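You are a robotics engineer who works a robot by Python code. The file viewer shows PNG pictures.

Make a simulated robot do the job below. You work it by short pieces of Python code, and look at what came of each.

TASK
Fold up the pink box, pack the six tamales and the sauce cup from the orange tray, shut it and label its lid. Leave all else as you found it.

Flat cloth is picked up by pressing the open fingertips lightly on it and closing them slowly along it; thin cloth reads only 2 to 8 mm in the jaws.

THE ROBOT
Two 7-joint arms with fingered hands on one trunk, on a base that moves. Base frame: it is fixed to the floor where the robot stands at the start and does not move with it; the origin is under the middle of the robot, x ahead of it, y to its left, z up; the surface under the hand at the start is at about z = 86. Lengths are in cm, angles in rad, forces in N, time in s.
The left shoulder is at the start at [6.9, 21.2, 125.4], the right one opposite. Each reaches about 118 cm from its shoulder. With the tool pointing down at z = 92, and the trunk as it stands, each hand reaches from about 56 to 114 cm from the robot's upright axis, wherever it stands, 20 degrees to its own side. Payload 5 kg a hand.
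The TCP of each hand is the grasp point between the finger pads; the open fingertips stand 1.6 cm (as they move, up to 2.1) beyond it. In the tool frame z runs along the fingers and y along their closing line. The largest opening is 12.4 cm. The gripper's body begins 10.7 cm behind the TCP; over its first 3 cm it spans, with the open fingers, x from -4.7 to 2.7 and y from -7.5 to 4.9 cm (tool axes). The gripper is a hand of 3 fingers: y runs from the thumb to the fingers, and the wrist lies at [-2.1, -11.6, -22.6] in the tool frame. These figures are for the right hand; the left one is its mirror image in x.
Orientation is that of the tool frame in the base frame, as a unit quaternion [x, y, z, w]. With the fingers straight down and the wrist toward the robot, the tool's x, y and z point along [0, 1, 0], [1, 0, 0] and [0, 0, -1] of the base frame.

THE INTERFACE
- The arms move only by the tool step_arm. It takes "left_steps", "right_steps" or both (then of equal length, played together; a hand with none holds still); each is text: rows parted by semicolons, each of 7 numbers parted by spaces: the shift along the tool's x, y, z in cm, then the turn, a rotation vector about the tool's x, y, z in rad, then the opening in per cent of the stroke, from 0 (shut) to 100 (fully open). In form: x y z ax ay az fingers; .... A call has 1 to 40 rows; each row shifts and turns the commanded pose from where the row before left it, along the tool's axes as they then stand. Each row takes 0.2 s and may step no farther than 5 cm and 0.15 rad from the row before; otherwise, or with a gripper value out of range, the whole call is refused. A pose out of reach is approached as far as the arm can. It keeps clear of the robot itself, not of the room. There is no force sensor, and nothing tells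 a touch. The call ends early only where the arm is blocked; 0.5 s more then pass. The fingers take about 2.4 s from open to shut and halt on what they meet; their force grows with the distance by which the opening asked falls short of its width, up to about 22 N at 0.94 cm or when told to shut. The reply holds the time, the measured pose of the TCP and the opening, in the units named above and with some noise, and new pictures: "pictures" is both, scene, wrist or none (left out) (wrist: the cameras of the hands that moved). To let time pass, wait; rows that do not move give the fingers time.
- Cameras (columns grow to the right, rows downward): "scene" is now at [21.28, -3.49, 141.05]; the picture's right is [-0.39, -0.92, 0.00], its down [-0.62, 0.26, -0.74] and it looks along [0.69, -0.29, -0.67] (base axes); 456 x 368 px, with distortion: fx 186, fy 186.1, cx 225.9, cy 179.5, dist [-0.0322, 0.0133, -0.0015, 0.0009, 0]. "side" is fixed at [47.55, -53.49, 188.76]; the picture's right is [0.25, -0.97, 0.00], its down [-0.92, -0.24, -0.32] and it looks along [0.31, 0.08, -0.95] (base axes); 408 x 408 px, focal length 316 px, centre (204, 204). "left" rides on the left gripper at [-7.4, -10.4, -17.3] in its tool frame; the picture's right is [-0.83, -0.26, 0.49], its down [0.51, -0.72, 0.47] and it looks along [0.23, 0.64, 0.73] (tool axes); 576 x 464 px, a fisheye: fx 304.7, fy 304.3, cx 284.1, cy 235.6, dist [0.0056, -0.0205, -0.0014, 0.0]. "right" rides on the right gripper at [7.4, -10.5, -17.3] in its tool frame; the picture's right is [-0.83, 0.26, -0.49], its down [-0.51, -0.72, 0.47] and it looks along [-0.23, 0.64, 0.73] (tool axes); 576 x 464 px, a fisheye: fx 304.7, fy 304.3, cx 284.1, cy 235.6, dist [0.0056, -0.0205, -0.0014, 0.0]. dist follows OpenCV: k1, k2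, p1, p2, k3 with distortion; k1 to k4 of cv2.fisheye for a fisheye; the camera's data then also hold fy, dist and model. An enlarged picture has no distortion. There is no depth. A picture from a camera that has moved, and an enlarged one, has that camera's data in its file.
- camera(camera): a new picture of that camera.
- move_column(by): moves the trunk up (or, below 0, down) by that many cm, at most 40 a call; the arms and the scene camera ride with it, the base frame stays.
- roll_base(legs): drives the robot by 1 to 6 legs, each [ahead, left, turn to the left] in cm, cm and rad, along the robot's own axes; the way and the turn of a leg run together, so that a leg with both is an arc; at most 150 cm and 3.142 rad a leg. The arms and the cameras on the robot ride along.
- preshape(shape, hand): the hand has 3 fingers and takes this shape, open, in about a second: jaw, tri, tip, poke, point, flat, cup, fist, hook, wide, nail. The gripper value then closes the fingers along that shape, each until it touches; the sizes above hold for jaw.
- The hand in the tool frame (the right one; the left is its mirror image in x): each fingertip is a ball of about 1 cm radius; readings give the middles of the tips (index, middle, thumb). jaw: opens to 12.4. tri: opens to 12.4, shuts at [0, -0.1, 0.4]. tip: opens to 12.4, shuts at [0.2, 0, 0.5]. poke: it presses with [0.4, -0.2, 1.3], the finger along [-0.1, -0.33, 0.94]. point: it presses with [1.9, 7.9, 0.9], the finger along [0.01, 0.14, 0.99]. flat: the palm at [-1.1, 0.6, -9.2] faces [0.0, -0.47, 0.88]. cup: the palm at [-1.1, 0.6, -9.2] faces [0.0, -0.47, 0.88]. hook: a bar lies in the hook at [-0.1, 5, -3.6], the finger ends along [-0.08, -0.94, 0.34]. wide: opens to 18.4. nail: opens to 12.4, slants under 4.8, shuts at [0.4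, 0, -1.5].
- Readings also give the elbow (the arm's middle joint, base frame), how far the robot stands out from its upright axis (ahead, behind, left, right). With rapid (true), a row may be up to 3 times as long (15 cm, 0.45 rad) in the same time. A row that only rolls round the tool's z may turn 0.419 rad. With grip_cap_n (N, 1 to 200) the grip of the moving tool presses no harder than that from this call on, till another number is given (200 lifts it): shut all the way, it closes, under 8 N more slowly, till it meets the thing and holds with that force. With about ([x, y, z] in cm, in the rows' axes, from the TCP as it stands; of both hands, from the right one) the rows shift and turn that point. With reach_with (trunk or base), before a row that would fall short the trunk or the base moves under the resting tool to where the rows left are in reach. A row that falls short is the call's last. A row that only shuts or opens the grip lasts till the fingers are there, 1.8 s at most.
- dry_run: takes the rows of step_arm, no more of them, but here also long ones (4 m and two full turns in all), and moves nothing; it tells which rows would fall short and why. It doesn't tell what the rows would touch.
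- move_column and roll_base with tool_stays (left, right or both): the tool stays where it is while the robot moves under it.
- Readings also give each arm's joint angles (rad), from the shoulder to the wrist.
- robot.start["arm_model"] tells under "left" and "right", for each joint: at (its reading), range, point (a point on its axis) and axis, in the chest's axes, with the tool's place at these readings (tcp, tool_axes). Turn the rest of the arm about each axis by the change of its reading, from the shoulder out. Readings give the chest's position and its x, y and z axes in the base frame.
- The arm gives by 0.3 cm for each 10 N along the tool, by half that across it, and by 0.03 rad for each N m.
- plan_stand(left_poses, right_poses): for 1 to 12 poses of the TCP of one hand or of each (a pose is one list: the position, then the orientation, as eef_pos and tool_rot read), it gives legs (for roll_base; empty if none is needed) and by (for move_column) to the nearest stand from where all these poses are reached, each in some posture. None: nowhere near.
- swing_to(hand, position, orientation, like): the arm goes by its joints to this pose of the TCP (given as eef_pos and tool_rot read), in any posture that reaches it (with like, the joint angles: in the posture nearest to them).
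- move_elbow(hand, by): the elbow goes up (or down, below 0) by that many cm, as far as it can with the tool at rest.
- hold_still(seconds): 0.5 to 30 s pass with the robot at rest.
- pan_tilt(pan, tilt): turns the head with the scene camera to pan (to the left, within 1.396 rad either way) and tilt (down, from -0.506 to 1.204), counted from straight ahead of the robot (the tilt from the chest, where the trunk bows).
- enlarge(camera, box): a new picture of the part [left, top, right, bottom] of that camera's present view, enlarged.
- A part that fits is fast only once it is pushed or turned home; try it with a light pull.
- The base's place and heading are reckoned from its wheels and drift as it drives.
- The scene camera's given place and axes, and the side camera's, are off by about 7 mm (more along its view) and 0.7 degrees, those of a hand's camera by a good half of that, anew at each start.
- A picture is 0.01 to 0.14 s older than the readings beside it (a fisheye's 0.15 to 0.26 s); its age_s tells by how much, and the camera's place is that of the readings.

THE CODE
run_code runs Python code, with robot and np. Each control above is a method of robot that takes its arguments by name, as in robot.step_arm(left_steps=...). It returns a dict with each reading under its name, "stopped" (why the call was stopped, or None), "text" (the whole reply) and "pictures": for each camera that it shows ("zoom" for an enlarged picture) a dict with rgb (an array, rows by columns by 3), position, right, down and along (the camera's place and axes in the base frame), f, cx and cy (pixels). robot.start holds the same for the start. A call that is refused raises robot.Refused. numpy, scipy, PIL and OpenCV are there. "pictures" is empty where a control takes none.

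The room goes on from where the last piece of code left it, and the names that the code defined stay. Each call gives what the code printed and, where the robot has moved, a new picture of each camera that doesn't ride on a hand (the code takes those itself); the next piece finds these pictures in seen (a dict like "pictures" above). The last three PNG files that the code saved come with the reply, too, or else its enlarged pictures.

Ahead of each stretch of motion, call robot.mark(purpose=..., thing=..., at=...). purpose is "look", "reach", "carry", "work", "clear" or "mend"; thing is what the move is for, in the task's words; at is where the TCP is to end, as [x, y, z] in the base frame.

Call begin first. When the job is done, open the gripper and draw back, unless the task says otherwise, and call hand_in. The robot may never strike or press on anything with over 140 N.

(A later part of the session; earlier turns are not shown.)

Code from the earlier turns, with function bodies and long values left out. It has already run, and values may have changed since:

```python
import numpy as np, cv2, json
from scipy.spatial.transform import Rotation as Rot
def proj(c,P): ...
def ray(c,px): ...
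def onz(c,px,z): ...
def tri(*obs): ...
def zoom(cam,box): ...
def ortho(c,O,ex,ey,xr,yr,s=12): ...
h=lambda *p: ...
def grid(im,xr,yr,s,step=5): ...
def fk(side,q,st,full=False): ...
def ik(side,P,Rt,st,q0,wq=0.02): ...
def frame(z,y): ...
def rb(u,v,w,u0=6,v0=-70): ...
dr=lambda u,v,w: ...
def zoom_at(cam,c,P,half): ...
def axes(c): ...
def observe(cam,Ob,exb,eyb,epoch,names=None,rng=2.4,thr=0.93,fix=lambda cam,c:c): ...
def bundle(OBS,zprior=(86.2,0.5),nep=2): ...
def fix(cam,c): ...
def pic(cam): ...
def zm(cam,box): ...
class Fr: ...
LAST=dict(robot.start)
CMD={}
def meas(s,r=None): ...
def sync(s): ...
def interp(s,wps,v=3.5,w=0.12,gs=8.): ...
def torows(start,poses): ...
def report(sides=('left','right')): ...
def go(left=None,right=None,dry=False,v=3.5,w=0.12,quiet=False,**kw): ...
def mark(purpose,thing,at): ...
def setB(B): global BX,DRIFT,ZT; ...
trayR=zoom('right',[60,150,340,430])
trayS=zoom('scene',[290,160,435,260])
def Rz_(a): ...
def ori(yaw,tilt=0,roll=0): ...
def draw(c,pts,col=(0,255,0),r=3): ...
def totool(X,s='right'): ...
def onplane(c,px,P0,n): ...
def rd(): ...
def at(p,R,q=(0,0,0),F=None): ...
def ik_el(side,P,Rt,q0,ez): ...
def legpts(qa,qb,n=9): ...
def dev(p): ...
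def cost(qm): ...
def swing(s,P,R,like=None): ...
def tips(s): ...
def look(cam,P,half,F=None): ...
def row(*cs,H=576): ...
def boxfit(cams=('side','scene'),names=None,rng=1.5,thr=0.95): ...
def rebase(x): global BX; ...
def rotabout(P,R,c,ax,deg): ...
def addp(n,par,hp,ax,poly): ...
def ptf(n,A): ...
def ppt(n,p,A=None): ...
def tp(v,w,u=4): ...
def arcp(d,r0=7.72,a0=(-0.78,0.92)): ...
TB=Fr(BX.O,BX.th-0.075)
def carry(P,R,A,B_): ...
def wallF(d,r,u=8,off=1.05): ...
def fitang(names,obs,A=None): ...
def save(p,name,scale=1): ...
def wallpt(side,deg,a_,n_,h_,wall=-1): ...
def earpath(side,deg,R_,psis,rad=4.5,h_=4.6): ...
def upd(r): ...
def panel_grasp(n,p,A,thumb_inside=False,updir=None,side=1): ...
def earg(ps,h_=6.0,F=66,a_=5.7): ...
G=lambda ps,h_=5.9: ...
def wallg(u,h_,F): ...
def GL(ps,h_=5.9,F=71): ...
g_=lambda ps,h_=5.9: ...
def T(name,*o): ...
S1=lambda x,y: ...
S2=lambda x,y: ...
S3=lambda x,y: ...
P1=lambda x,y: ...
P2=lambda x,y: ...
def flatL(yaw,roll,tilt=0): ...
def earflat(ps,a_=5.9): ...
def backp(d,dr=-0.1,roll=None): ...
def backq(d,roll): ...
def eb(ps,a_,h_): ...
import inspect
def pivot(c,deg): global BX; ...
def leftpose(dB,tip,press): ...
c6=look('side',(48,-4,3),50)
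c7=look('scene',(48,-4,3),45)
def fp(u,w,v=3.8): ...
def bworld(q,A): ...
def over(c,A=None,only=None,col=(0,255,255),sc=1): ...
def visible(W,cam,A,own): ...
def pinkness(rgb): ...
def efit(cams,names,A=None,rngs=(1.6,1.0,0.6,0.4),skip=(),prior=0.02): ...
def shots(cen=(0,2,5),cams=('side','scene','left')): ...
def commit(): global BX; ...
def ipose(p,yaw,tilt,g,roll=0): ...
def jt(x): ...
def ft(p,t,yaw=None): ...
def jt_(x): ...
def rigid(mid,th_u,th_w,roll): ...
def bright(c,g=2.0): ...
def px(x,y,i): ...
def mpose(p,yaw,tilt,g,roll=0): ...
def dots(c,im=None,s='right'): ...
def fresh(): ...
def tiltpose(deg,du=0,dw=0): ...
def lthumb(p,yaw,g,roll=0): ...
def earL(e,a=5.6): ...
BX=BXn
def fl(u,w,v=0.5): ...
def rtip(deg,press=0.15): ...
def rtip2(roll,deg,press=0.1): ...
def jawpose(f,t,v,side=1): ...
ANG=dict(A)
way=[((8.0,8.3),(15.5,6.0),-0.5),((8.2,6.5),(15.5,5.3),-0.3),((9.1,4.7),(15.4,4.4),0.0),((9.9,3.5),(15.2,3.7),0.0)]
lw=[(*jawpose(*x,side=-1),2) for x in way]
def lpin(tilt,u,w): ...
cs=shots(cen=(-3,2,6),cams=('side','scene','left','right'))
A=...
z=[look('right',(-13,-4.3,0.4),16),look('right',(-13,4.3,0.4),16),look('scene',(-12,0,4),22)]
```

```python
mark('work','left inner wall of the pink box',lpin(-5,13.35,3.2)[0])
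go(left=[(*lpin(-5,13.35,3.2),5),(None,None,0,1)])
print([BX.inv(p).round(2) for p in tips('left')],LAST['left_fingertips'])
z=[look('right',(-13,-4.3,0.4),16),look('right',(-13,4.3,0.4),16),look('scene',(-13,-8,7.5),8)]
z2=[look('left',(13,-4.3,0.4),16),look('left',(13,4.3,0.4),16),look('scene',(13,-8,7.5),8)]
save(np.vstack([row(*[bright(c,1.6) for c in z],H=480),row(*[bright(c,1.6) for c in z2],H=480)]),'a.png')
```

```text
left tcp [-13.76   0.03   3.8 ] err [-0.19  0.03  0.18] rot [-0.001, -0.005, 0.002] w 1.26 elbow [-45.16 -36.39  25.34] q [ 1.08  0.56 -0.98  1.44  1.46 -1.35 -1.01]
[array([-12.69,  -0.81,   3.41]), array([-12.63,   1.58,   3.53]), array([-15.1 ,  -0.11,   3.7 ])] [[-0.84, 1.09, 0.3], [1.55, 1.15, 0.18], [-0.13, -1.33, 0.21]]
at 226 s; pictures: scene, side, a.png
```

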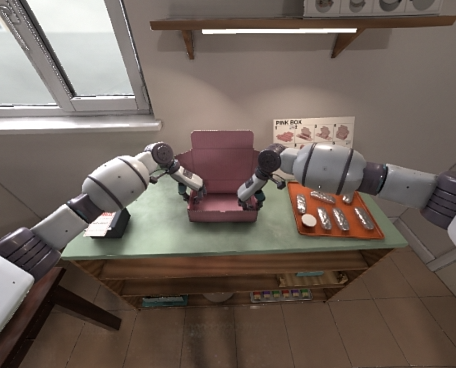

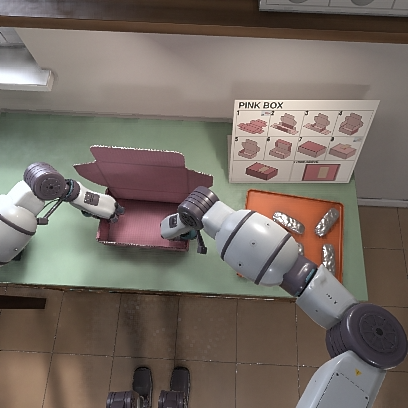

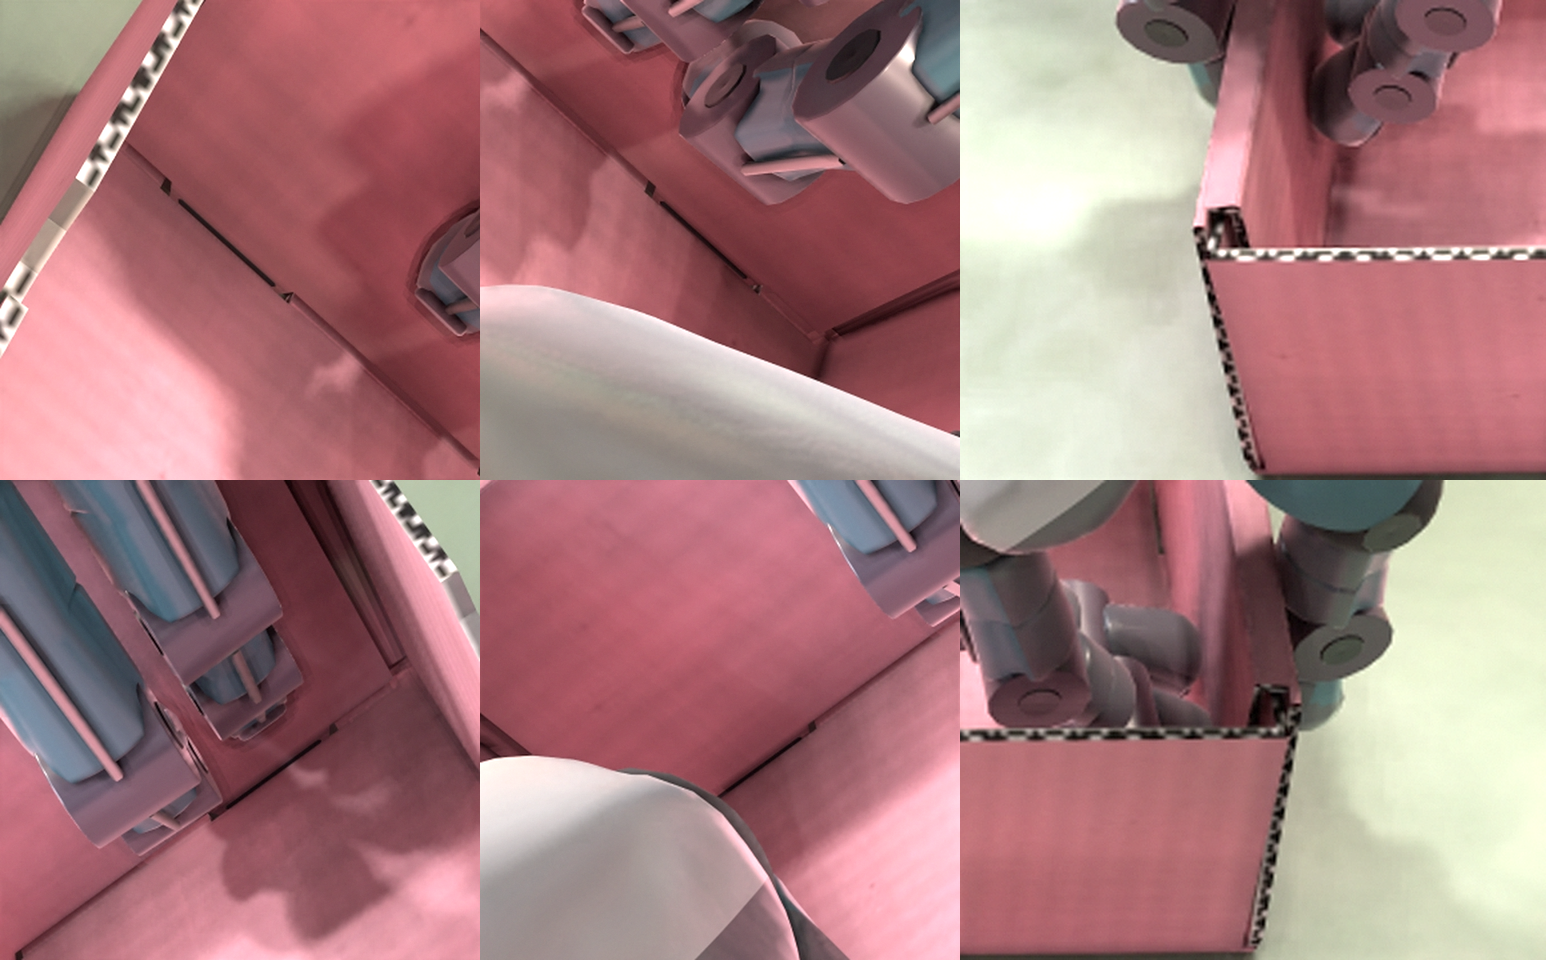

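```python
ANG=dict(A);ANG.update(ry=0.,oL=89,sL=90,iL=90);commit()
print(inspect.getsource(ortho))
d1=look('side',(55,-4,2),62,TB);d2=look('scene',(55,-4,2),55,TB)
save(row(d1,d2,H=800),'a.png')
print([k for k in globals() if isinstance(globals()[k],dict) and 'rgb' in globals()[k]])
print(robot.start['pictures'].keys())
```

```text
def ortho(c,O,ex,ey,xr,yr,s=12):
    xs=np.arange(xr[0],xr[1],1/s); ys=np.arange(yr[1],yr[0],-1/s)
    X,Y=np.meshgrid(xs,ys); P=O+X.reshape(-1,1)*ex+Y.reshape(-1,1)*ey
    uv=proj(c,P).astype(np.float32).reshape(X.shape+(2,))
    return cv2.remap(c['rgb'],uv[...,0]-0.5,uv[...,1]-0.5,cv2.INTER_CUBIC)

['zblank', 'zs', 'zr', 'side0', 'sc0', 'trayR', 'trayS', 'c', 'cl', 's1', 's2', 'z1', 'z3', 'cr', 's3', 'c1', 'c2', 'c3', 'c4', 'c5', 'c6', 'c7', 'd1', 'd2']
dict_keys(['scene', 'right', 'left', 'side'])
at 226 s; pictures: a.png
```

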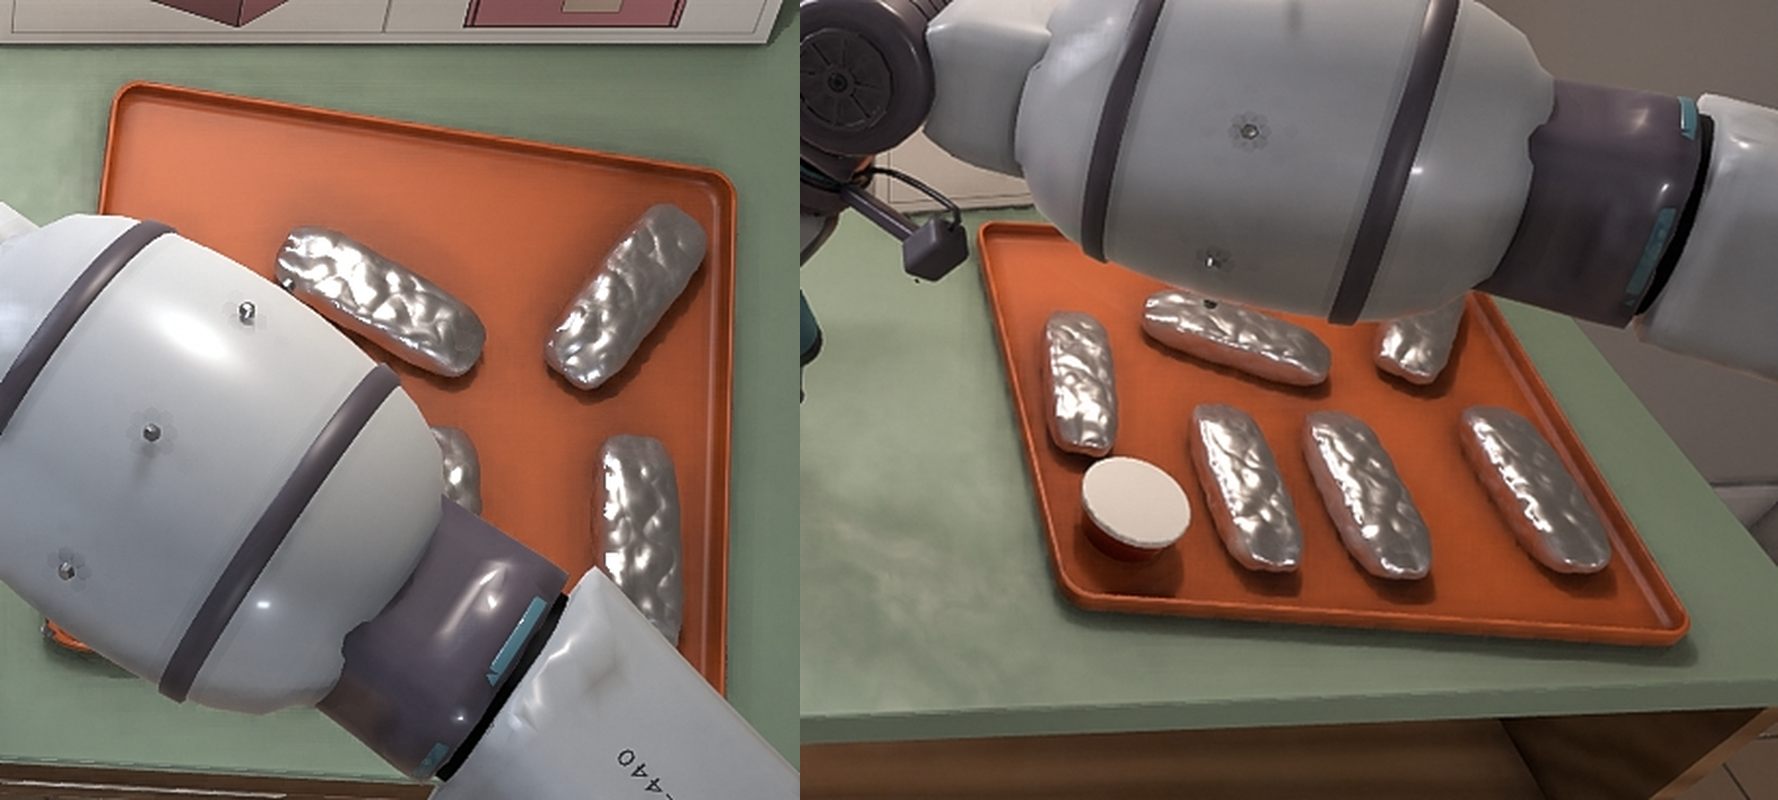

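```python
print(trayS['position'],trayR['position'],trayS['rgb'].shape)
xr,yr=(35,76),(-22,12)
ims=[grid(ortho(c,TB.p(0,0,2.0),TB.R[:,0],TB.R[:,1],xr,yr,22),xr,yr,22) for c in (trayS,d2)]
save(np.hstack(ims),'a.png')
```

```text
[ 24.28 -38.93 140.87] [ 56.35 -74.37 124.61] (373, 456, 3)
at 226 s; pictures: a.png
```

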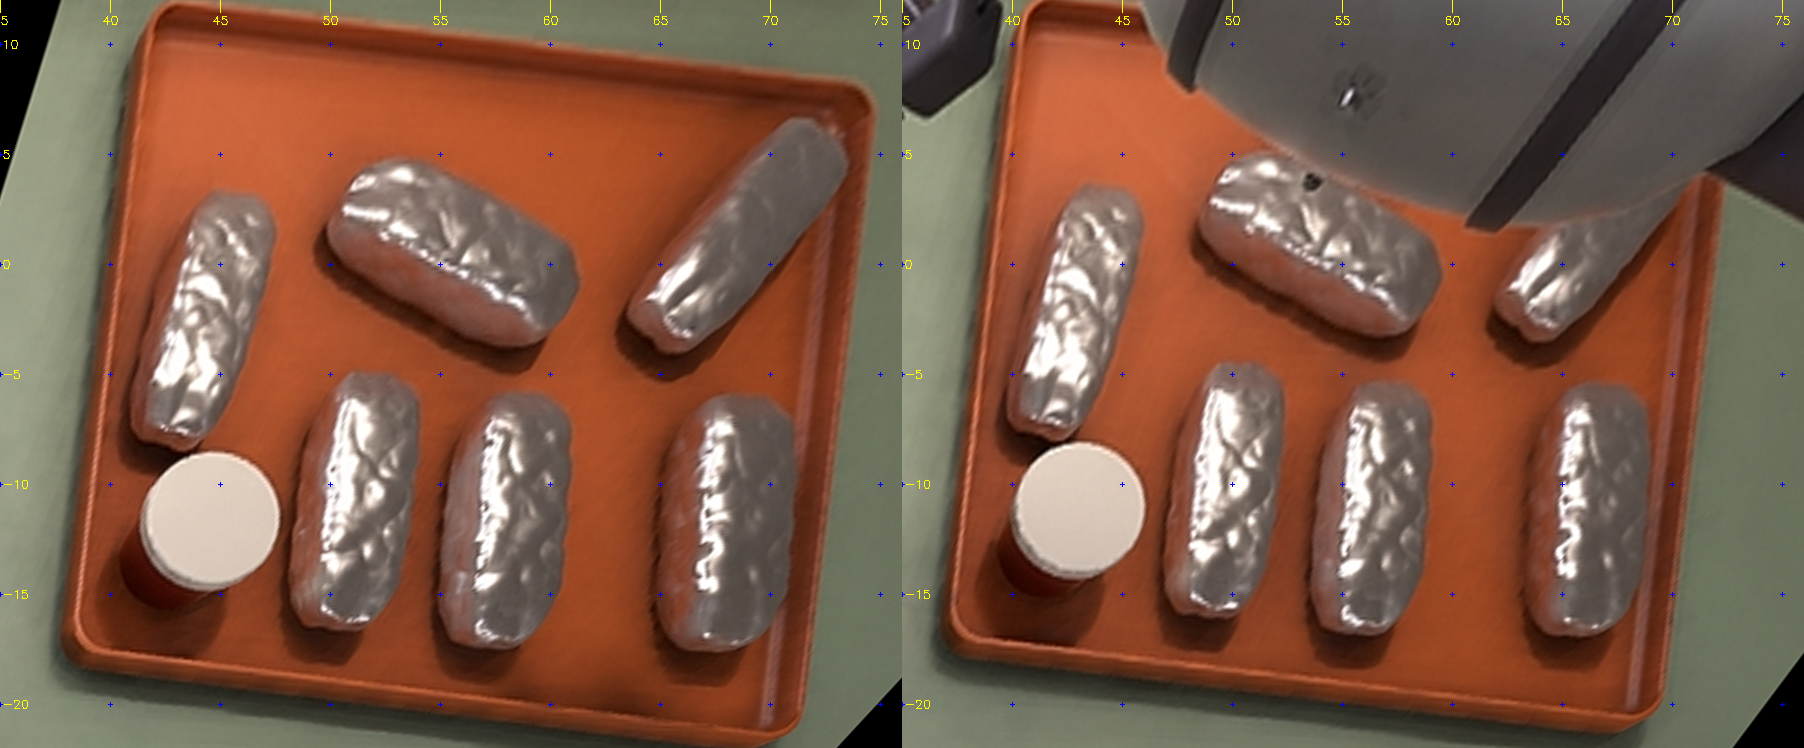

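```python
ims=[grid(ortho(c,TB.p(0,0,2.0),TB.R[:,0],TB.R[:,1],xr,yr,20),xr,yr,20) for c in (c6,d1,c7,d2)]
save(np.vstack([np.hstack(ims[:2]),np.hstack(ims[2:])]),'a.png')
print(TB.inv(c6['position']),TB.inv(d2['position']))
```

```text
[ 27.08 -27.23 102.8 ] [  7.26 -54.2   65.97]
at 226 s; pictures: a.png
```

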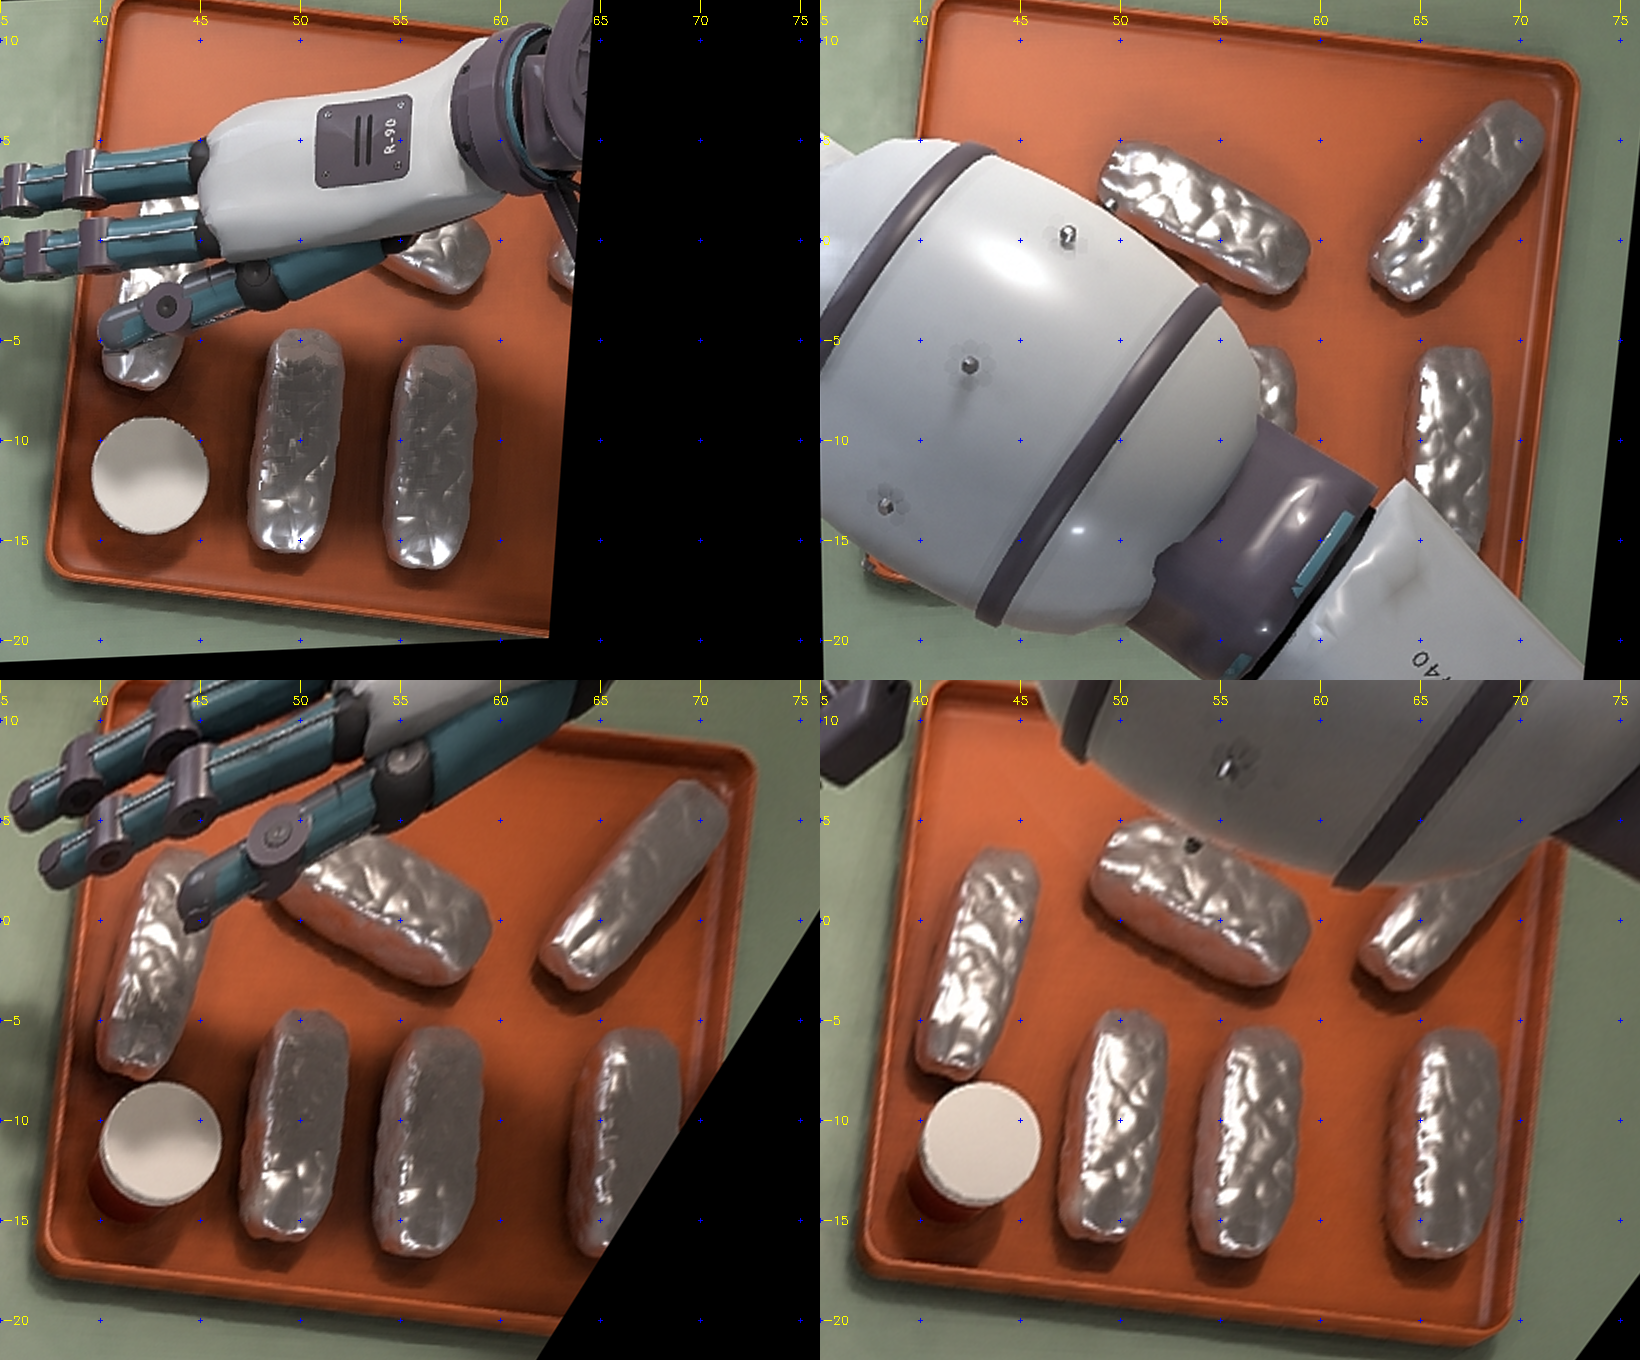

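```python
from scipy.interpolate import CubicSpline, PchipInterpolator
from scipy.spatial.transform import Slerp
def oriF(F,yaw,tilt=0,roll=0): return F.R@BX.R.T@ori(yaw,tilt,roll)
def flow(s,pts,R=None,g=None,rs=(0.1,0.85),gs=(0.0,0.7),vmax=4.5,v0=1.6,v1=1.3,start=None,rad=5.0):
    """rounded path through pts (world), turning and opening on the way"""
    P0,R0,g0=start or CMD[s];R=R0 if R is None else R;g=g0 if g is None else g
    Q=[np.array(P0,float)]+[np.array(p,float) for p in pts];D=[Q[0]]
    for i in range(1,len(Q)-1):
        a,b,c=Q[i-1],Q[i],Q[i+1];la,lc=np.linalg.norm(b-a),np.linalg.norm(c-b)
        ra=min(rad,la*(0.5 if i>1 else 0.35));rc=min(rad,lc*(0.5 if i<len(Q)-2 else 0.35))
        p,q=b+(a-b)/la*ra,b+(c-b)/lc*rc
        D+=[(1-t)**2*p+2*t*(1-t)*b+t*t*q for t in np.linspace(0,1,9)]
    D=np.array(D+[Q[-1]]);sl=np.r_[0,np.cumsum(np.linalg.norm(np.diff(D,axis=0),axis=1))];L=sl[-1]
    ang=Rot.from_matrix(R0.T@R).magnitude();vm=min(vmax,0.135*L*(rs[1]-rs[0])/max(ang,1e-6)/1.25)
    ss=np.linspace(0,L,400);vel=np.minimum(vm,np.minimum(np.sqrt(v0**2+2.0*ss),np.sqrt(v1**2+1.6*(L-ss))))
    tt=np.r_[0,np.cumsum(np.diff(ss)/vel[1:])];n=max(1,int(np.ceil(tt[-1])));sk=np.interp(np.linspace(0,tt[-1],n+1)[1:],tt,ss)
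    S=Slerp([0,1],Rot.from_matrix([R0,R]));out=[]
    for x in sk:
        f=float(np.clip((x/L-rs[0])/(rs[1]-rs[0]),0,1));f=0.5*f+0.5*(3*f*f-2*f**3);h=float(np.clip((x/L-gs[0])/(gs[1]-gs[0]),0,1))
        out.append((np.array([np.interp(x,sl,D[:,k]) for k in range(3)]),S(f).as_matrix(),g0+(g-g0)*h,1))
    return out
TAM={1:(42.9,-2.0,77),2:(49.8,-10.05,84),3:(56.4,-10.85,85),4:(66.25,-10.9,86),5:(54.1,1.1,153),6:(66.8,2.05,52)}
def gpose(u,v,yaw,w,dy=0,dx=0):
    R=oriF(TB,yaw);return at((u,v,w),R,(-0.2-dx,-dy,0.4),TB),R
Pg,Rg=gpose(*TAM[1],2.5,dy=-0.4)
Z=np.array([0,0,1.])
Pr,Rr_,_=CMD['right'];Pl,Rl_,_=CMD['left']
rw=[(Pr+0.2*Z,None,24,1)]+flow('right',[Pr+9*Z,Pg+10.5*Z,Pg+5*Z],Rg,42,start=(Pr+0.2*Z,Rr_,24),gs=(0.15,0.7))
Rst=ori(-90,30);Pst=BX.p(-17.4,0,3.4)
lw=[(Pl+0.2*Z,None,24,1)]+flow('left',[Pl+8.3*Z,Pst+8.3*Z+BX.d(-1.2,0,0),Pst+BX.d(-0.7,0,1.5),Pst],Rst,24,start=(Pl+0.2*Z,Rl_,24),rs=(0.25,0.75))
print(len(rw),len(lw))
go(left=lw,right=rw,dry=True)
for k in TAM:
    P,R=gpose(*TAM[k],2.5);print(k,robot.plan_stand(right_poses=[[*P,*Rot.from_matrix(R).as_quat()]])['text'][:150])
```

```text
11 13
13 rows: every row is in reach
left fingertips at the last pose, as now bent (base frame): [[65.8, -14.0, 89.9], [68.2, -13.6, 90.0], [66.2, -11.8, 88.8]]
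right fingertips at the last pose, as now bent (base frame): [[74.8, -63.1, 93.6], [77.2, -63.2, 93.8], [75.4, -65.8, 93.9]]
1 legs: []
by: 0.0
2 legs: []
by: 0.0
3 legs: []
by: 0.0
4 legs: []
by: -10.0
5 legs: [[7.5, 0.0, 0.0]]
by: -10.0
6 legs: [[7.5, -7.5, 0.0]]
by: 0.0
at 226 s; pictures: scene, side
```

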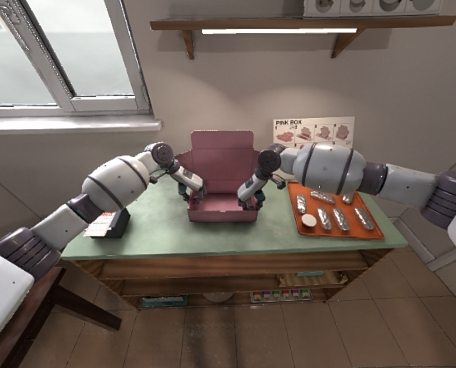

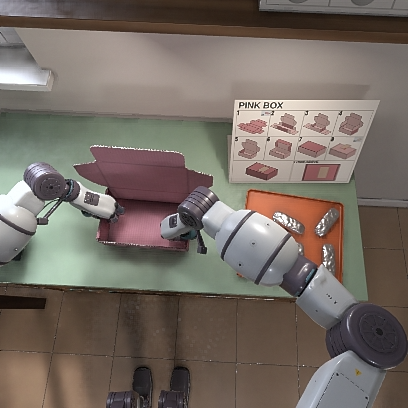

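```python
def pl(P,R): return [*map(float,P),*map(float,Rot.from_matrix(R).as_quat())]
picks=[pl(*gpose(*TAM[k],2.5)) for k in TAM]
places=[pl(BX.p(u,0.7,w),ori(90)) for u,w in ((-6,2.7),(7,2.7),(-7,13))]+[pl(BX.p(9,0,3),ori(0))]
for name,ps in (('all',picks+places),('no5',picks[:4]+picks[5:]+places),('5alt',picks[:4]+picks[5:]+places+[pl(*gpose(54.1,1.1,-27,2.5))])):
    print(name,robot.plan_stand(right_poses=ps,left_poses=[pl(Pst,Rst)])['text'].replace('\n',' '))
for k,y in ((5,-27),(5,153),(6,52),(4,86)):
    for tilt,roll in ((0,0),(15,0),(0,15),(0,-15),(0,25),(0,-25)):
        R=oriF(TB,y,tilt,roll);P=TB.p(TAM[k][0],TAM[k][1],2.9)
        print(k,y,tilt,roll,robot.plan_stand(right_poses=[pl(P,R)])['text'].replace('\n',' '))
```

```text
all legs: [[7.5, 0.0, 0.0]] by: -10.0
no5 legs: [] by: -20.0
5alt legs: [] by: -20.0
5 -27 0 0 legs: [] by: 0.0
5 -27 15 0 legs: [] by: 0.0
5 -27 0 15 legs: [] by: 0.0
5 -27 0 -15 legs: [] by: 0.0
5 -27 0 25 legs: [] by: 0.0
5 -27 0 -25 legs: [] by: 0.0
5 153 0 0 legs: [[7.5, 0.0, 0.0]] by: -10.0
5 153 15 0 legs: [[15.0, 0.0, 0.0]] by: -10.0
5 153 0 15 legs: [[7.5, 0.0, 0.0]] by: -10.0
5 153 0 -15 legs: [[7.5, 0.0, 0.0]] by: -10.0
5 153 0 25 legs: [[7.5, -7.5, 0.0]] by: -10.0
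5 153 0 -25 legs: [[7.5, 0.0, 0.0]] by: -10.0
6 52 0 0 legs: [[7.5, -7.5, 0.0]] by: 0.0
6 52 15 0 legs: [[0.0, -7.5, 0.0]] by: -10.0
6 52 0 15 legs: [[7.5, -7.5, 0.0]] by: -10.0
6 52 0 -15 legs: [] by: -10.0
6 52 0 25 legs: [[7.5, -7.5, 0.0]] by: -20.0
6 52 0 -25 legs: [] by: 0.0
4 86 0 0 legs: [] by: -10.0
4 86 15 0 legs: [[7.5, -7.5, 0.0]] by: 0.0
4 86 0 15 legs: [[7.5, -7.5, 0.0]] by: 0.0
4 86 0 -15 legs: [] by: -10.0
4 86 0 25 legs: [[7.5, -7.5, 0.0]] by: -10.0
4 86 0 -25 legs: [] by: 0.0
at 226 s; pictures: scene, side
```

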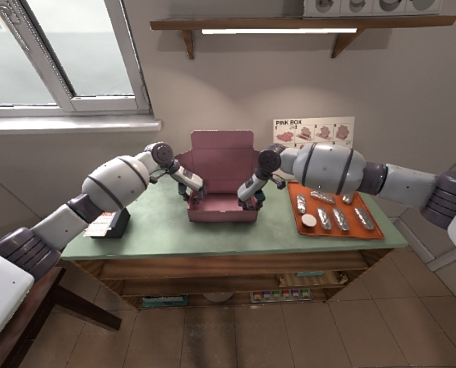

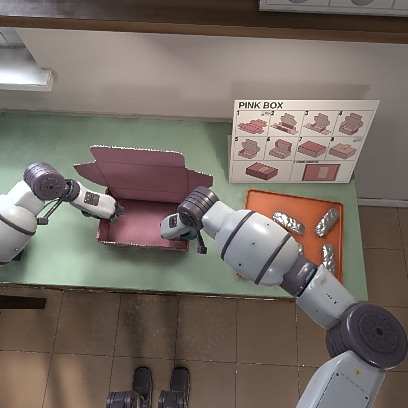

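```python
mark('reach','tamal',Pg)
go(left=lw,right=rw)
cs=shots(cen=(0,2,6),cams=('side','scene','left'))
A=efit(cs,['du','dv','rz','F','B','lid','oL','oR'],dict(ANG),skip=('eFR','eBR','iR','eFL','eBL','iL'),rngs=(1.0,0.6,0.4),prior=0.05)
save(row(*[over(c,A) for c in cs]),'b.png')
z=[look('left',(13,0,0.4),40),look('scene',(-13,2,0.4),14),look('scene',(13,2,0.4),14),look('right',(42.9,-2,2),110,TB)]
save(row(*[bright(c,1.5) for c in z[:3]],z[3],H=480),'a.png')
```

```text
STOPPED stopped in row 8 (left hand): the arm was blocked; the commanded pose is now the measured one
left tcp [-11.79  -0.54  11.87] err [ 5.61 -0.54  8.47] rot [-0.002, 0.38, -0.026] w 6.65 elbow [-46.43 -36.77  25.83] q [ 1.07  0.58 -0.84  1.49  1.66 -1.37 -1.05]
right tcp [22.63 -2.21 14.1 ] err [-12.69  -1.62   6.2 ] rot [0.007, -0.06, 0.106] w 6.7 elbow [ 60.01 -36.45  40.33] q [ 1.32  1.04 -1.26  1.73  1.77 -1.11 -0.86]
Traceback (most recent call last):
  File "code139", line 2, in <module>
    go(left=lw,right=rw)
    ~~^^^^^^^^^^^^^^^^^^
  File "code10", line 50, in go
    raise RuntimeError('stopped: '+r['text'][:600])
RuntimeError: stopped: time: 228.0
left_eef_pos: [67.0, -18.4, 97.99]
left_tool_rot: [0.994, 0.078, 0.002, 0.072]
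left_gripper_width: 6.65
left_shape: jaw
left_fingertips: [[-0.84, 4.75, 0.33], [1.62, 4.55, 0.51], [0.04, -3.93, 0.28]]
left_joint angles: [1.066, 0.585, -0.845, 1.485, 1.658, -1.37, -1.051]
left_elbow: [25.13, 9.15, 111.95]
right_eef_pos: [71.55, -52.56, 100.22]
right_tool_rot: [-0.048, 0.998, -0.029, 0.009]
right_gripper_width: 6.7
right_shape: jaw
right_fingertips: [[0.84, 4.47, 0.45], [-1.56, 5.04, 0.55], [-0.02, -3.54, 0.27]]
right_joint angles: [1.323, 1.045, -1.265, 1.73, 1.77, -1.107, -0.86]
rig
at 228 s; pictures: scene, side
```

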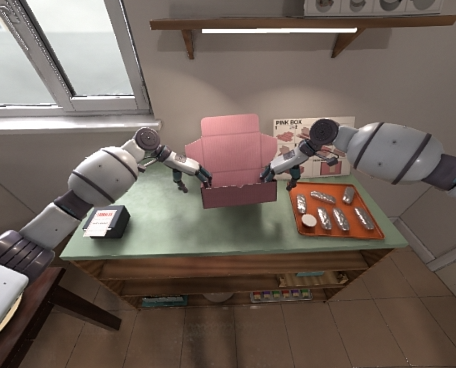

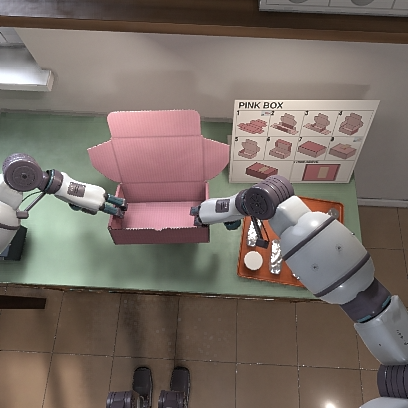

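```python
print([BX.inv(p).round(1) for p in tips('left')],[BX.inv(p).round(1) for p in tips('right')])
cs=[look('side',(2,4,12),85),look('scene',(2,4,12),70),pic('left'),pic('right')]
save(row(*cs[:2],H=800),'a.png');save(row(*cs[2:],H=640),'b.png')
```

```text
[array([-7.1, -1.5, 12.2]), array([-7.2,  1. , 12. ]), array([-15.6,  -0.4,  11. ])] [array([18.1, -2.7, 13.4]), array([17.8, -0.2, 13.3]), array([26.2, -2.5, 14. ])]
at 230 s; pictures: a.png, b.png
```

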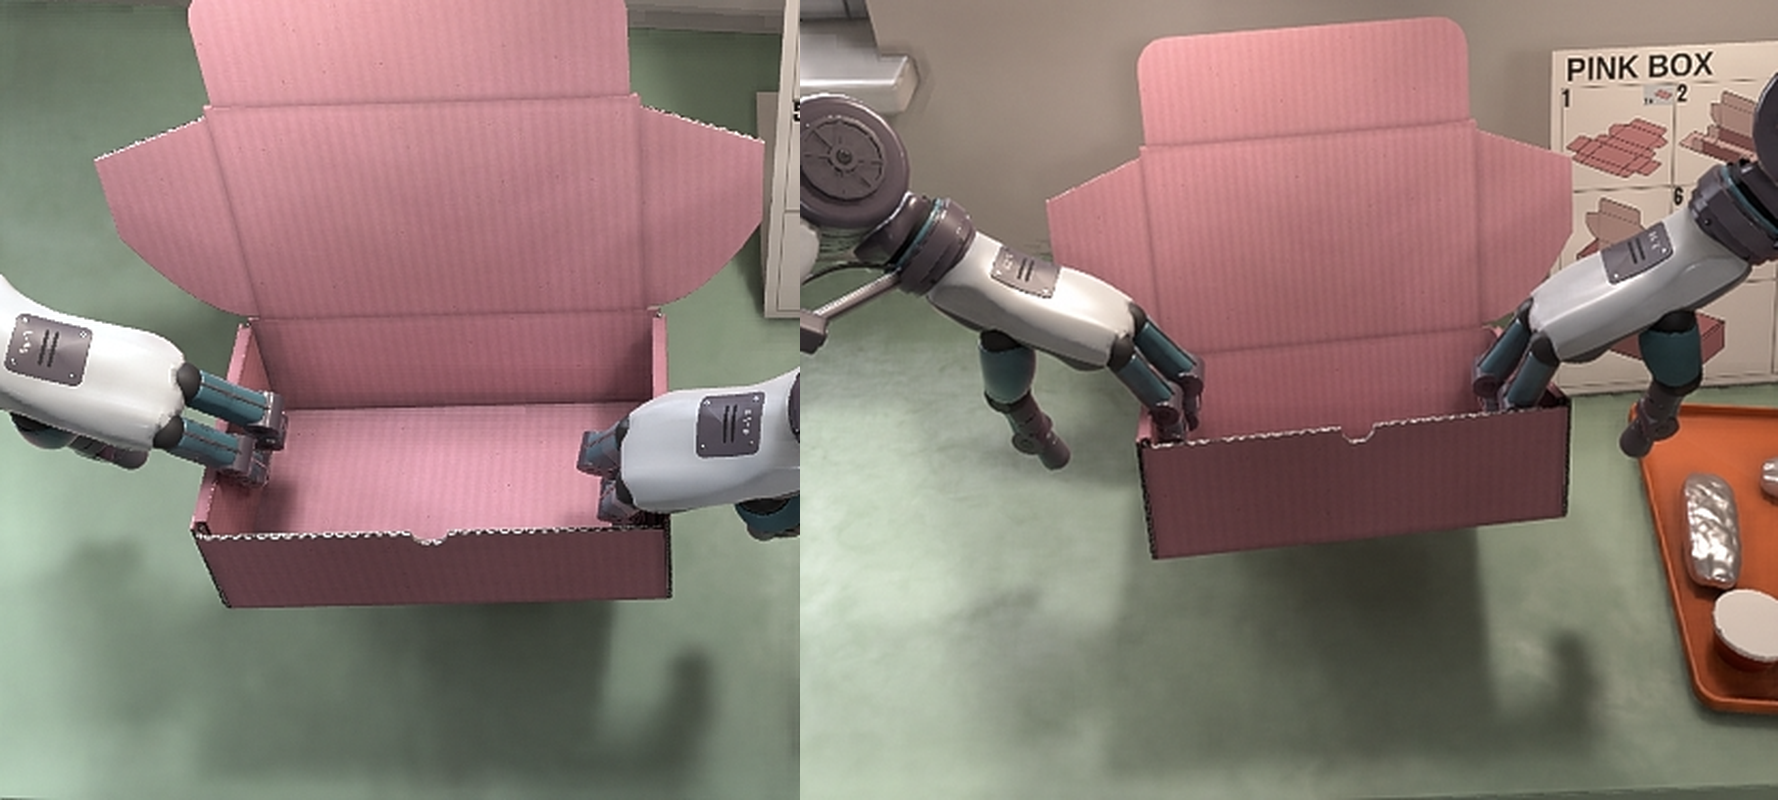

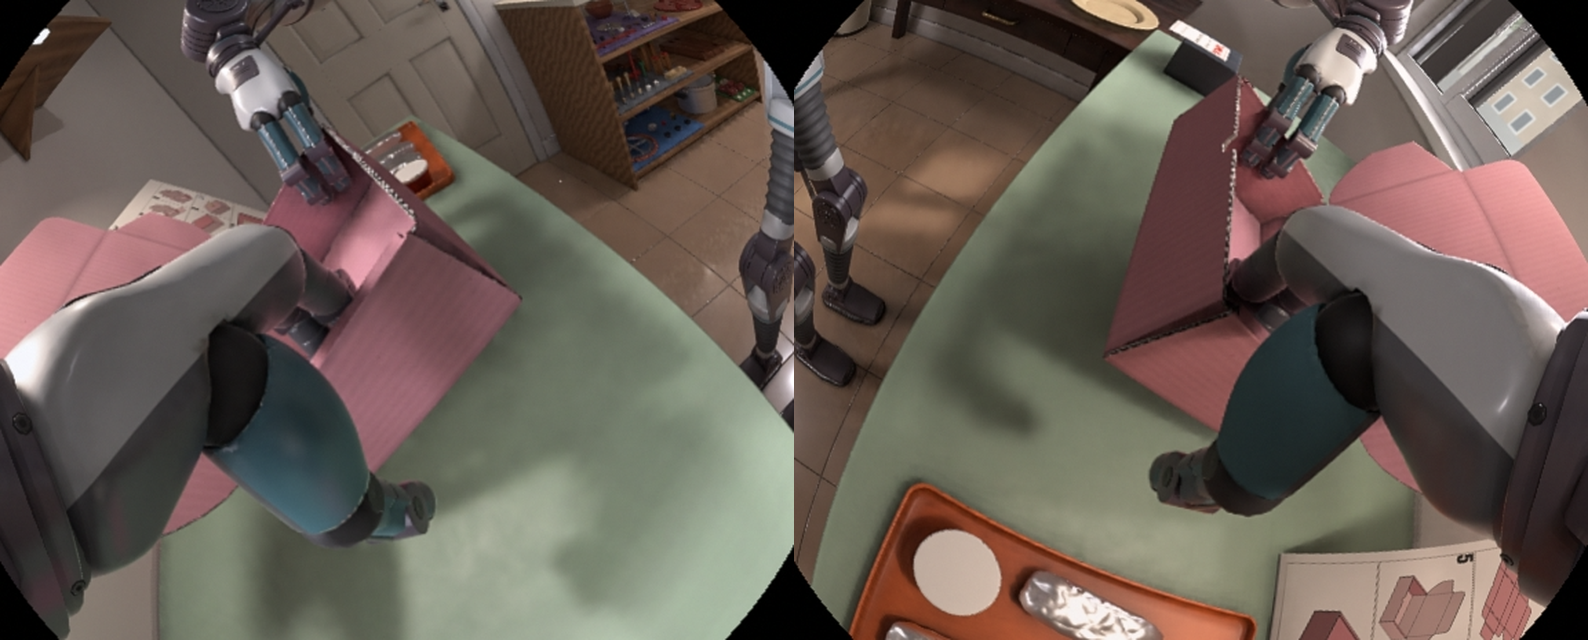

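```python
cs=[look('side',(2,4,12),95),look('scene',(2,4,12),70),look('left',(6,2,10),170),look('right',(2,2,10),170)]
p1=T('front bottom L',(cs[0],(0,0)),(cs[1],(0,0))) if False else None
best=None
A=dict(ANG,du=5.4,dv=0.5,dw=3.0,rx=25,ry=2.0,rz=3.0,piv=0.)
A=efit(cs,['du','dv','dw','rx','ry','rz'],A,skip=('eFR','eBR','iR','eFL','eBL','iL'),rngs=(4,3,2,1.4,1.0),prior=0.02)
A=efit(cs,['du','dv','dw','rx','ry','rz','F','B','lid','oL','oR'],A,skip=('eFR','eBR','iR','eFL','eBL','iL'),rngs=(1.4,1.0,0.6,0.4),prior=0.05)
save(row(*[over(c,A) for c in cs],H=480),'a.png')
for p in ((-13.8,-8.2),(13.8,-8.2),(-13.8,8.2),(13.8,8.2)): print(p,BX.inv(bworld([*p,0],A)).round(1))
```

```text
{'du': 6.01, 'dv': -1.66, 'dw': 4.81, 'rx': 23.16, 'ry': 1.66, 'rz': 5.01} n 292 med 0.12
{'du': 6.05, 'dv': -1.63, 'dw': 4.86, 'rx': 20.77, 'ry': 1.62, 'rz': 5.17, 'F': 90.0, 'B': 84.5, 'lid': -2.0, 'oL': 88.0, 'oR': 89.6} n 298 med 0.07
(-13.8, -8.2) [ -7.  -10.1  10.3]
(13.8, -8.2) [20.4 -7.4 11. ]
(-13.8, 8.2) [-8.4  5.2  4.5]
(13.8, 8.2) [19.   7.9  5.2]
at 230 s; pictures: a.png
```

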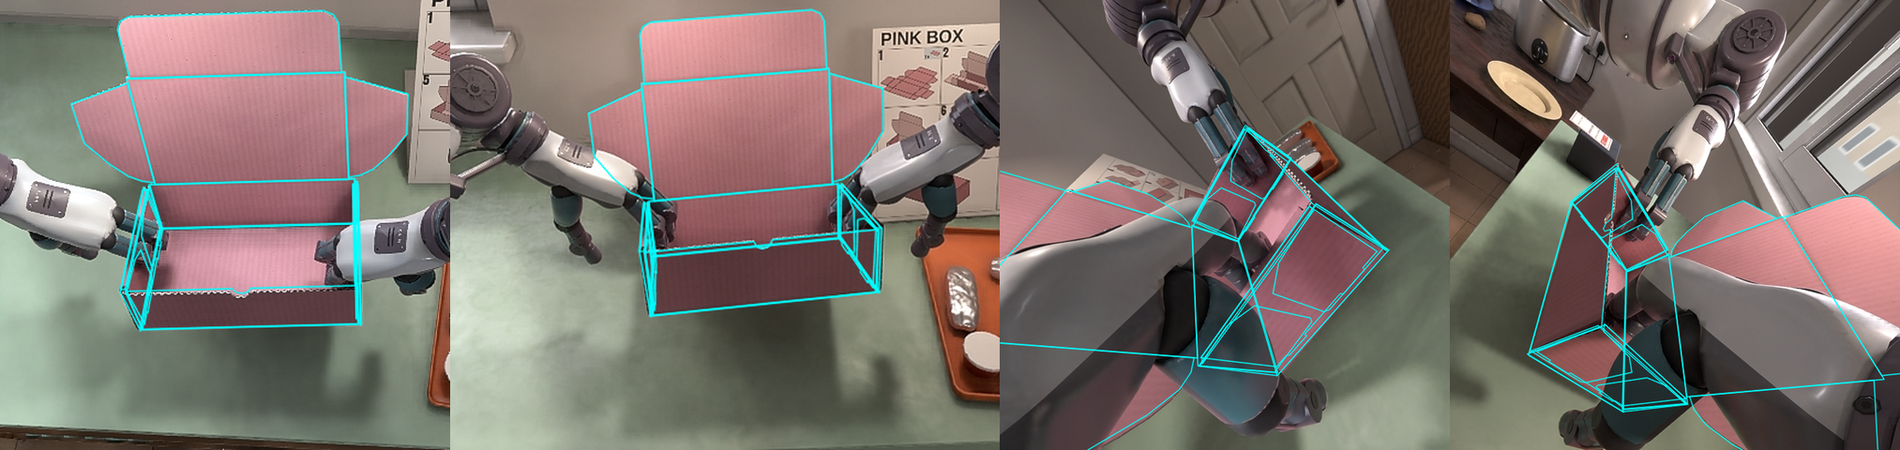

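```python
def boxT(A):
    o=bworld([0,0,0],A);return o,np.column_stack([bworld(e,A)-o for e in np.eye(3)])
o0,Q0=boxT(A);tgt=dict(du=2.5,dv=-1.0,dw=-0.1,rx=0.,ry=0.,rz=5.0)
CMD['left'][2]=24.;CMD['right'][2]=40.
lw=[];rw=[]
for f in (0.08,0.22,0.4,0.58,0.75,0.88,0.96,1.0):
    fr=min(1,f*1.15)
    Ai=dict(A,**{k:A[k]+(tgt[k]-A[k])*(fr if k in('rx','ry') else f) for k in tgt});o,Q=boxT(Ai);M=Q@Q0.T
    for s,L in (('left',lw),('right',rw)): L.append((o+M@(CMD[s][0]-o0),M@CMD[s][1],CMD[s][2],1))
print(BX.inv(lw[-1][0]),BX.inv(rw[-1][0]))
go(left=lw,right=rw,dry=True)
mark('mend','pink box',rw[-1][0])
go(left=lw,right=rw)
cs=shots(cen=(2,2,6),cams=('side','scene','left','right'))
A2=efit(cs,['du','dv','dw','rx','ry','rz','F','B','lid','oL','oR'],dict(A,**tgt),skip=('eFR','eBR','iR','eFL','eBL','iL'),rngs=(2,1.4,1.0,0.6,0.4),prior=0.05)
save(row(*[over(c,A2) for c in cs],H=480),'a.png')
print([BX.inv(p).round(1) for p in tips('left')],[BX.inv(p).round(1) for p in tips('right')])
```

```text
[-15.02  -1.96   5.  ] [19.44 -4.22  4.43]
8 rows: every row is in reach
left fingertips at the last pose, as now bent (base frame): [[65.0, -19.0, 90.6], [67.2, -18.3, 91.4], [64.7, -10.4, 90.4]]
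right fingertips at the last pose, as now bent (base frame): [[68.3, -47.3, 89.7], [70.6, -46.7, 90.6], [69.6, -54.5, 90.0]]
left tcp [-14.93  -1.82   5.15] err [0.09 0.15 0.15] rot [0.012, -0.007, 0.009] w 5.78 elbow [-50.89 -44.93  22.29] q [ 0.86  0.71 -0.81  1.7   1.44 -1.07 -1.24]
right tcp [19.16 -4.46  4.56] err [-0.28 -0.25  0.14] rot [0.007, 0.009, 0.008] w 5.58 elbow [ 61.98 -41.26  36.72] q [ 1.11  1.11 -1.32  1.92  1.4  -0.6  -0.84]
{'du': 3.17, 'dv': -0.98, 'dw': 0.04, 'rx': 1.33, 'ry': 1.06, 'rz': 3.88, 'F': 84.9, 'B': 86.5, 'lid': -1.6, 'oL': 88.4, 'oR': 90.2} n 288 med 0.06
[array([-9.7, -2.7,  4.8]), array([-9.8, -0.5,  5.6]), array([-16.2,  -2. ,   5.1])] [array([15.3, -4.8,  4. ]), array([15.1, -2.5,  4.7]), array([22.7, -4.7,  4. ])]
at 237 s; pictures: scene, side, a.png
```

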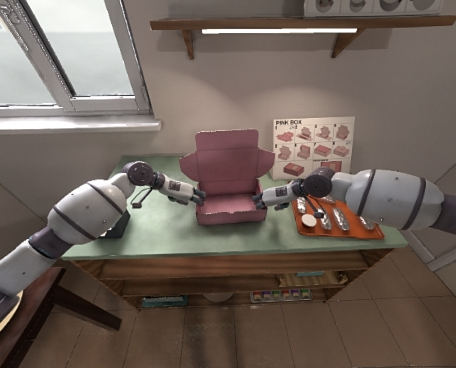

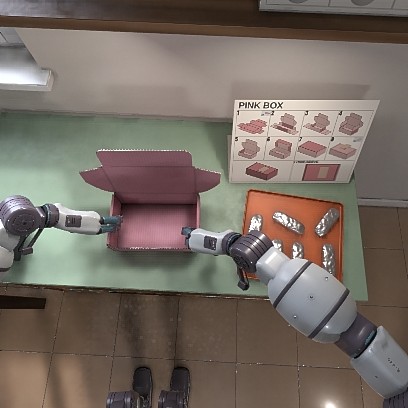

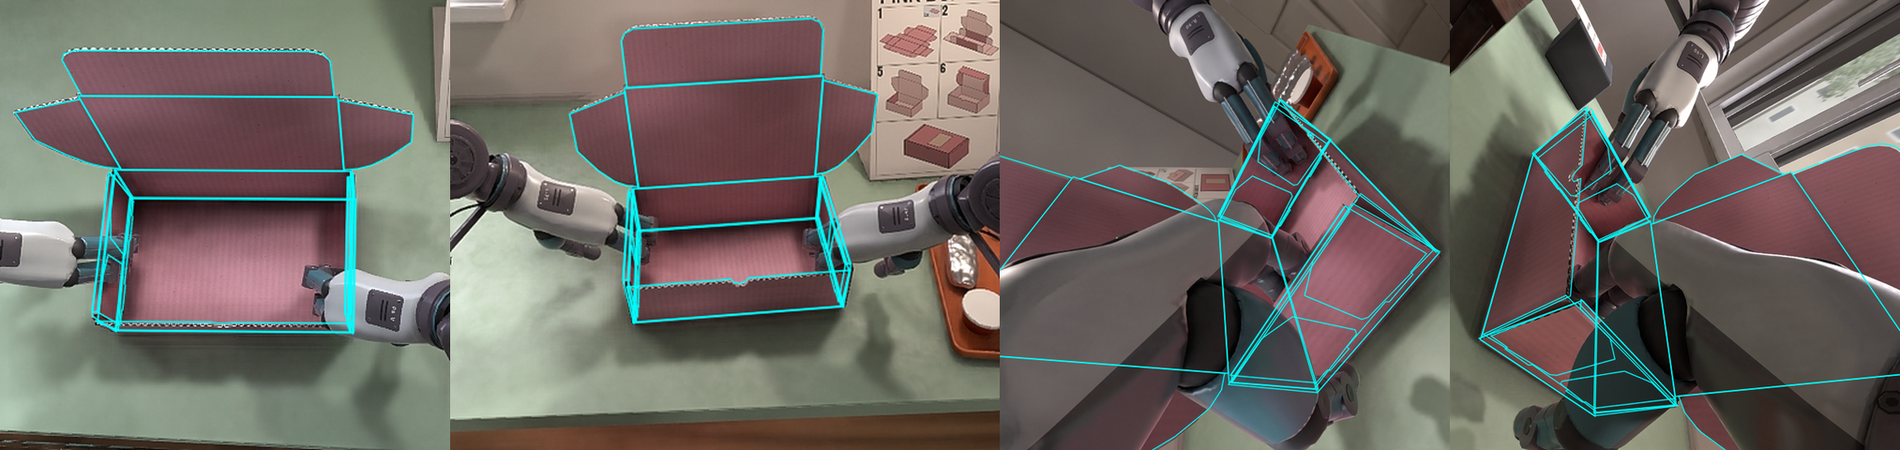

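```python
mark('clear','pink box',CMD['right'][0])
go(left=[(None,None,80,1)],right=[(None,None,75,1)])
print([BX.inv(p).round(1) for p in tips('left')],[BX.inv(p).round(1) for p in tips('right')])
cs=shots(cen=(2,2,6),cams=('side','scene','left','right'))
A=efit(cs,['du','dv','rz','F','B','lid','oL','oR'],dict(A2,dw=0.,rx=0.,ry=0.),skip=('eFR','eBR','iR','eFL','eBL','iL'),rngs=(1.4,1.0,0.6,0.4),prior=0.05)
ANG=dict(A);commit()
save(row(*[over(c) for c in cs],H=480),'b.png')
z=[look('side',(-13,0,0.4),28),look('scene',(-13,3,0.4),16),look('scene',(13,3,0.4),16),look('left',(13,0,0.4),40)]
save(row(*[bright(c,1.5) for c in z],H=480),'a.png')
print([BX.inv(p).round(1) for p in tips('left')],[BX.inv(p).round(1) for p in tips('right')],TB.inv(BX.O),BX.th)
```

```text
left tcp [-15.64  -1.71   5.06] err [-0.63  0.26  0.06] rot [0.011, 0.002, 0.016] w 9.82 elbow [-51.3  -44.85  22.39] q [ 0.87  0.72 -0.81  1.69  1.44 -1.07 -1.24]
right tcp [20.04 -4.17  4.27] err [ 0.6   0.05 -0.15] rot [0.003, -0.003, 0.006] w 9.29 elbow [ 62.39 -41.57  36.49] q [ 1.11  1.12 -1.32  1.91  1.41 -0.61 -0.84]
[array([-10. ,  -2.6,   4.7]), array([-9.7, -0.4,  5.6]), array([-21.7,  -1.3,   4.4])] [array([14.4, -4.2,  3.7]), array([14.5, -2. ,  4.6]), array([25.7, -4.5,  3.7])]
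{'du': 1.98, 'dv': -0.56, 'rz': 4.18, 'F': 86.3, 'B': 86.3, 'lid': -1.5, 'oL': 89.8, 'oR': 89.6} n 278 med 0.06
[array([-12.1,  -1.2,   4.7]), array([-11.6,   1. ,   5.6]), array([-23.7,   1. ,   4.4])] [array([12.1, -4.5,  3.7]), array([12.4, -2.4,  4.6]), array([23.4, -5.7,  3.7])] [ 9.92 -1.06  0.  ] 0.2538958503491353
at 240 s; pictures: scene, side, b.png, a.png
```

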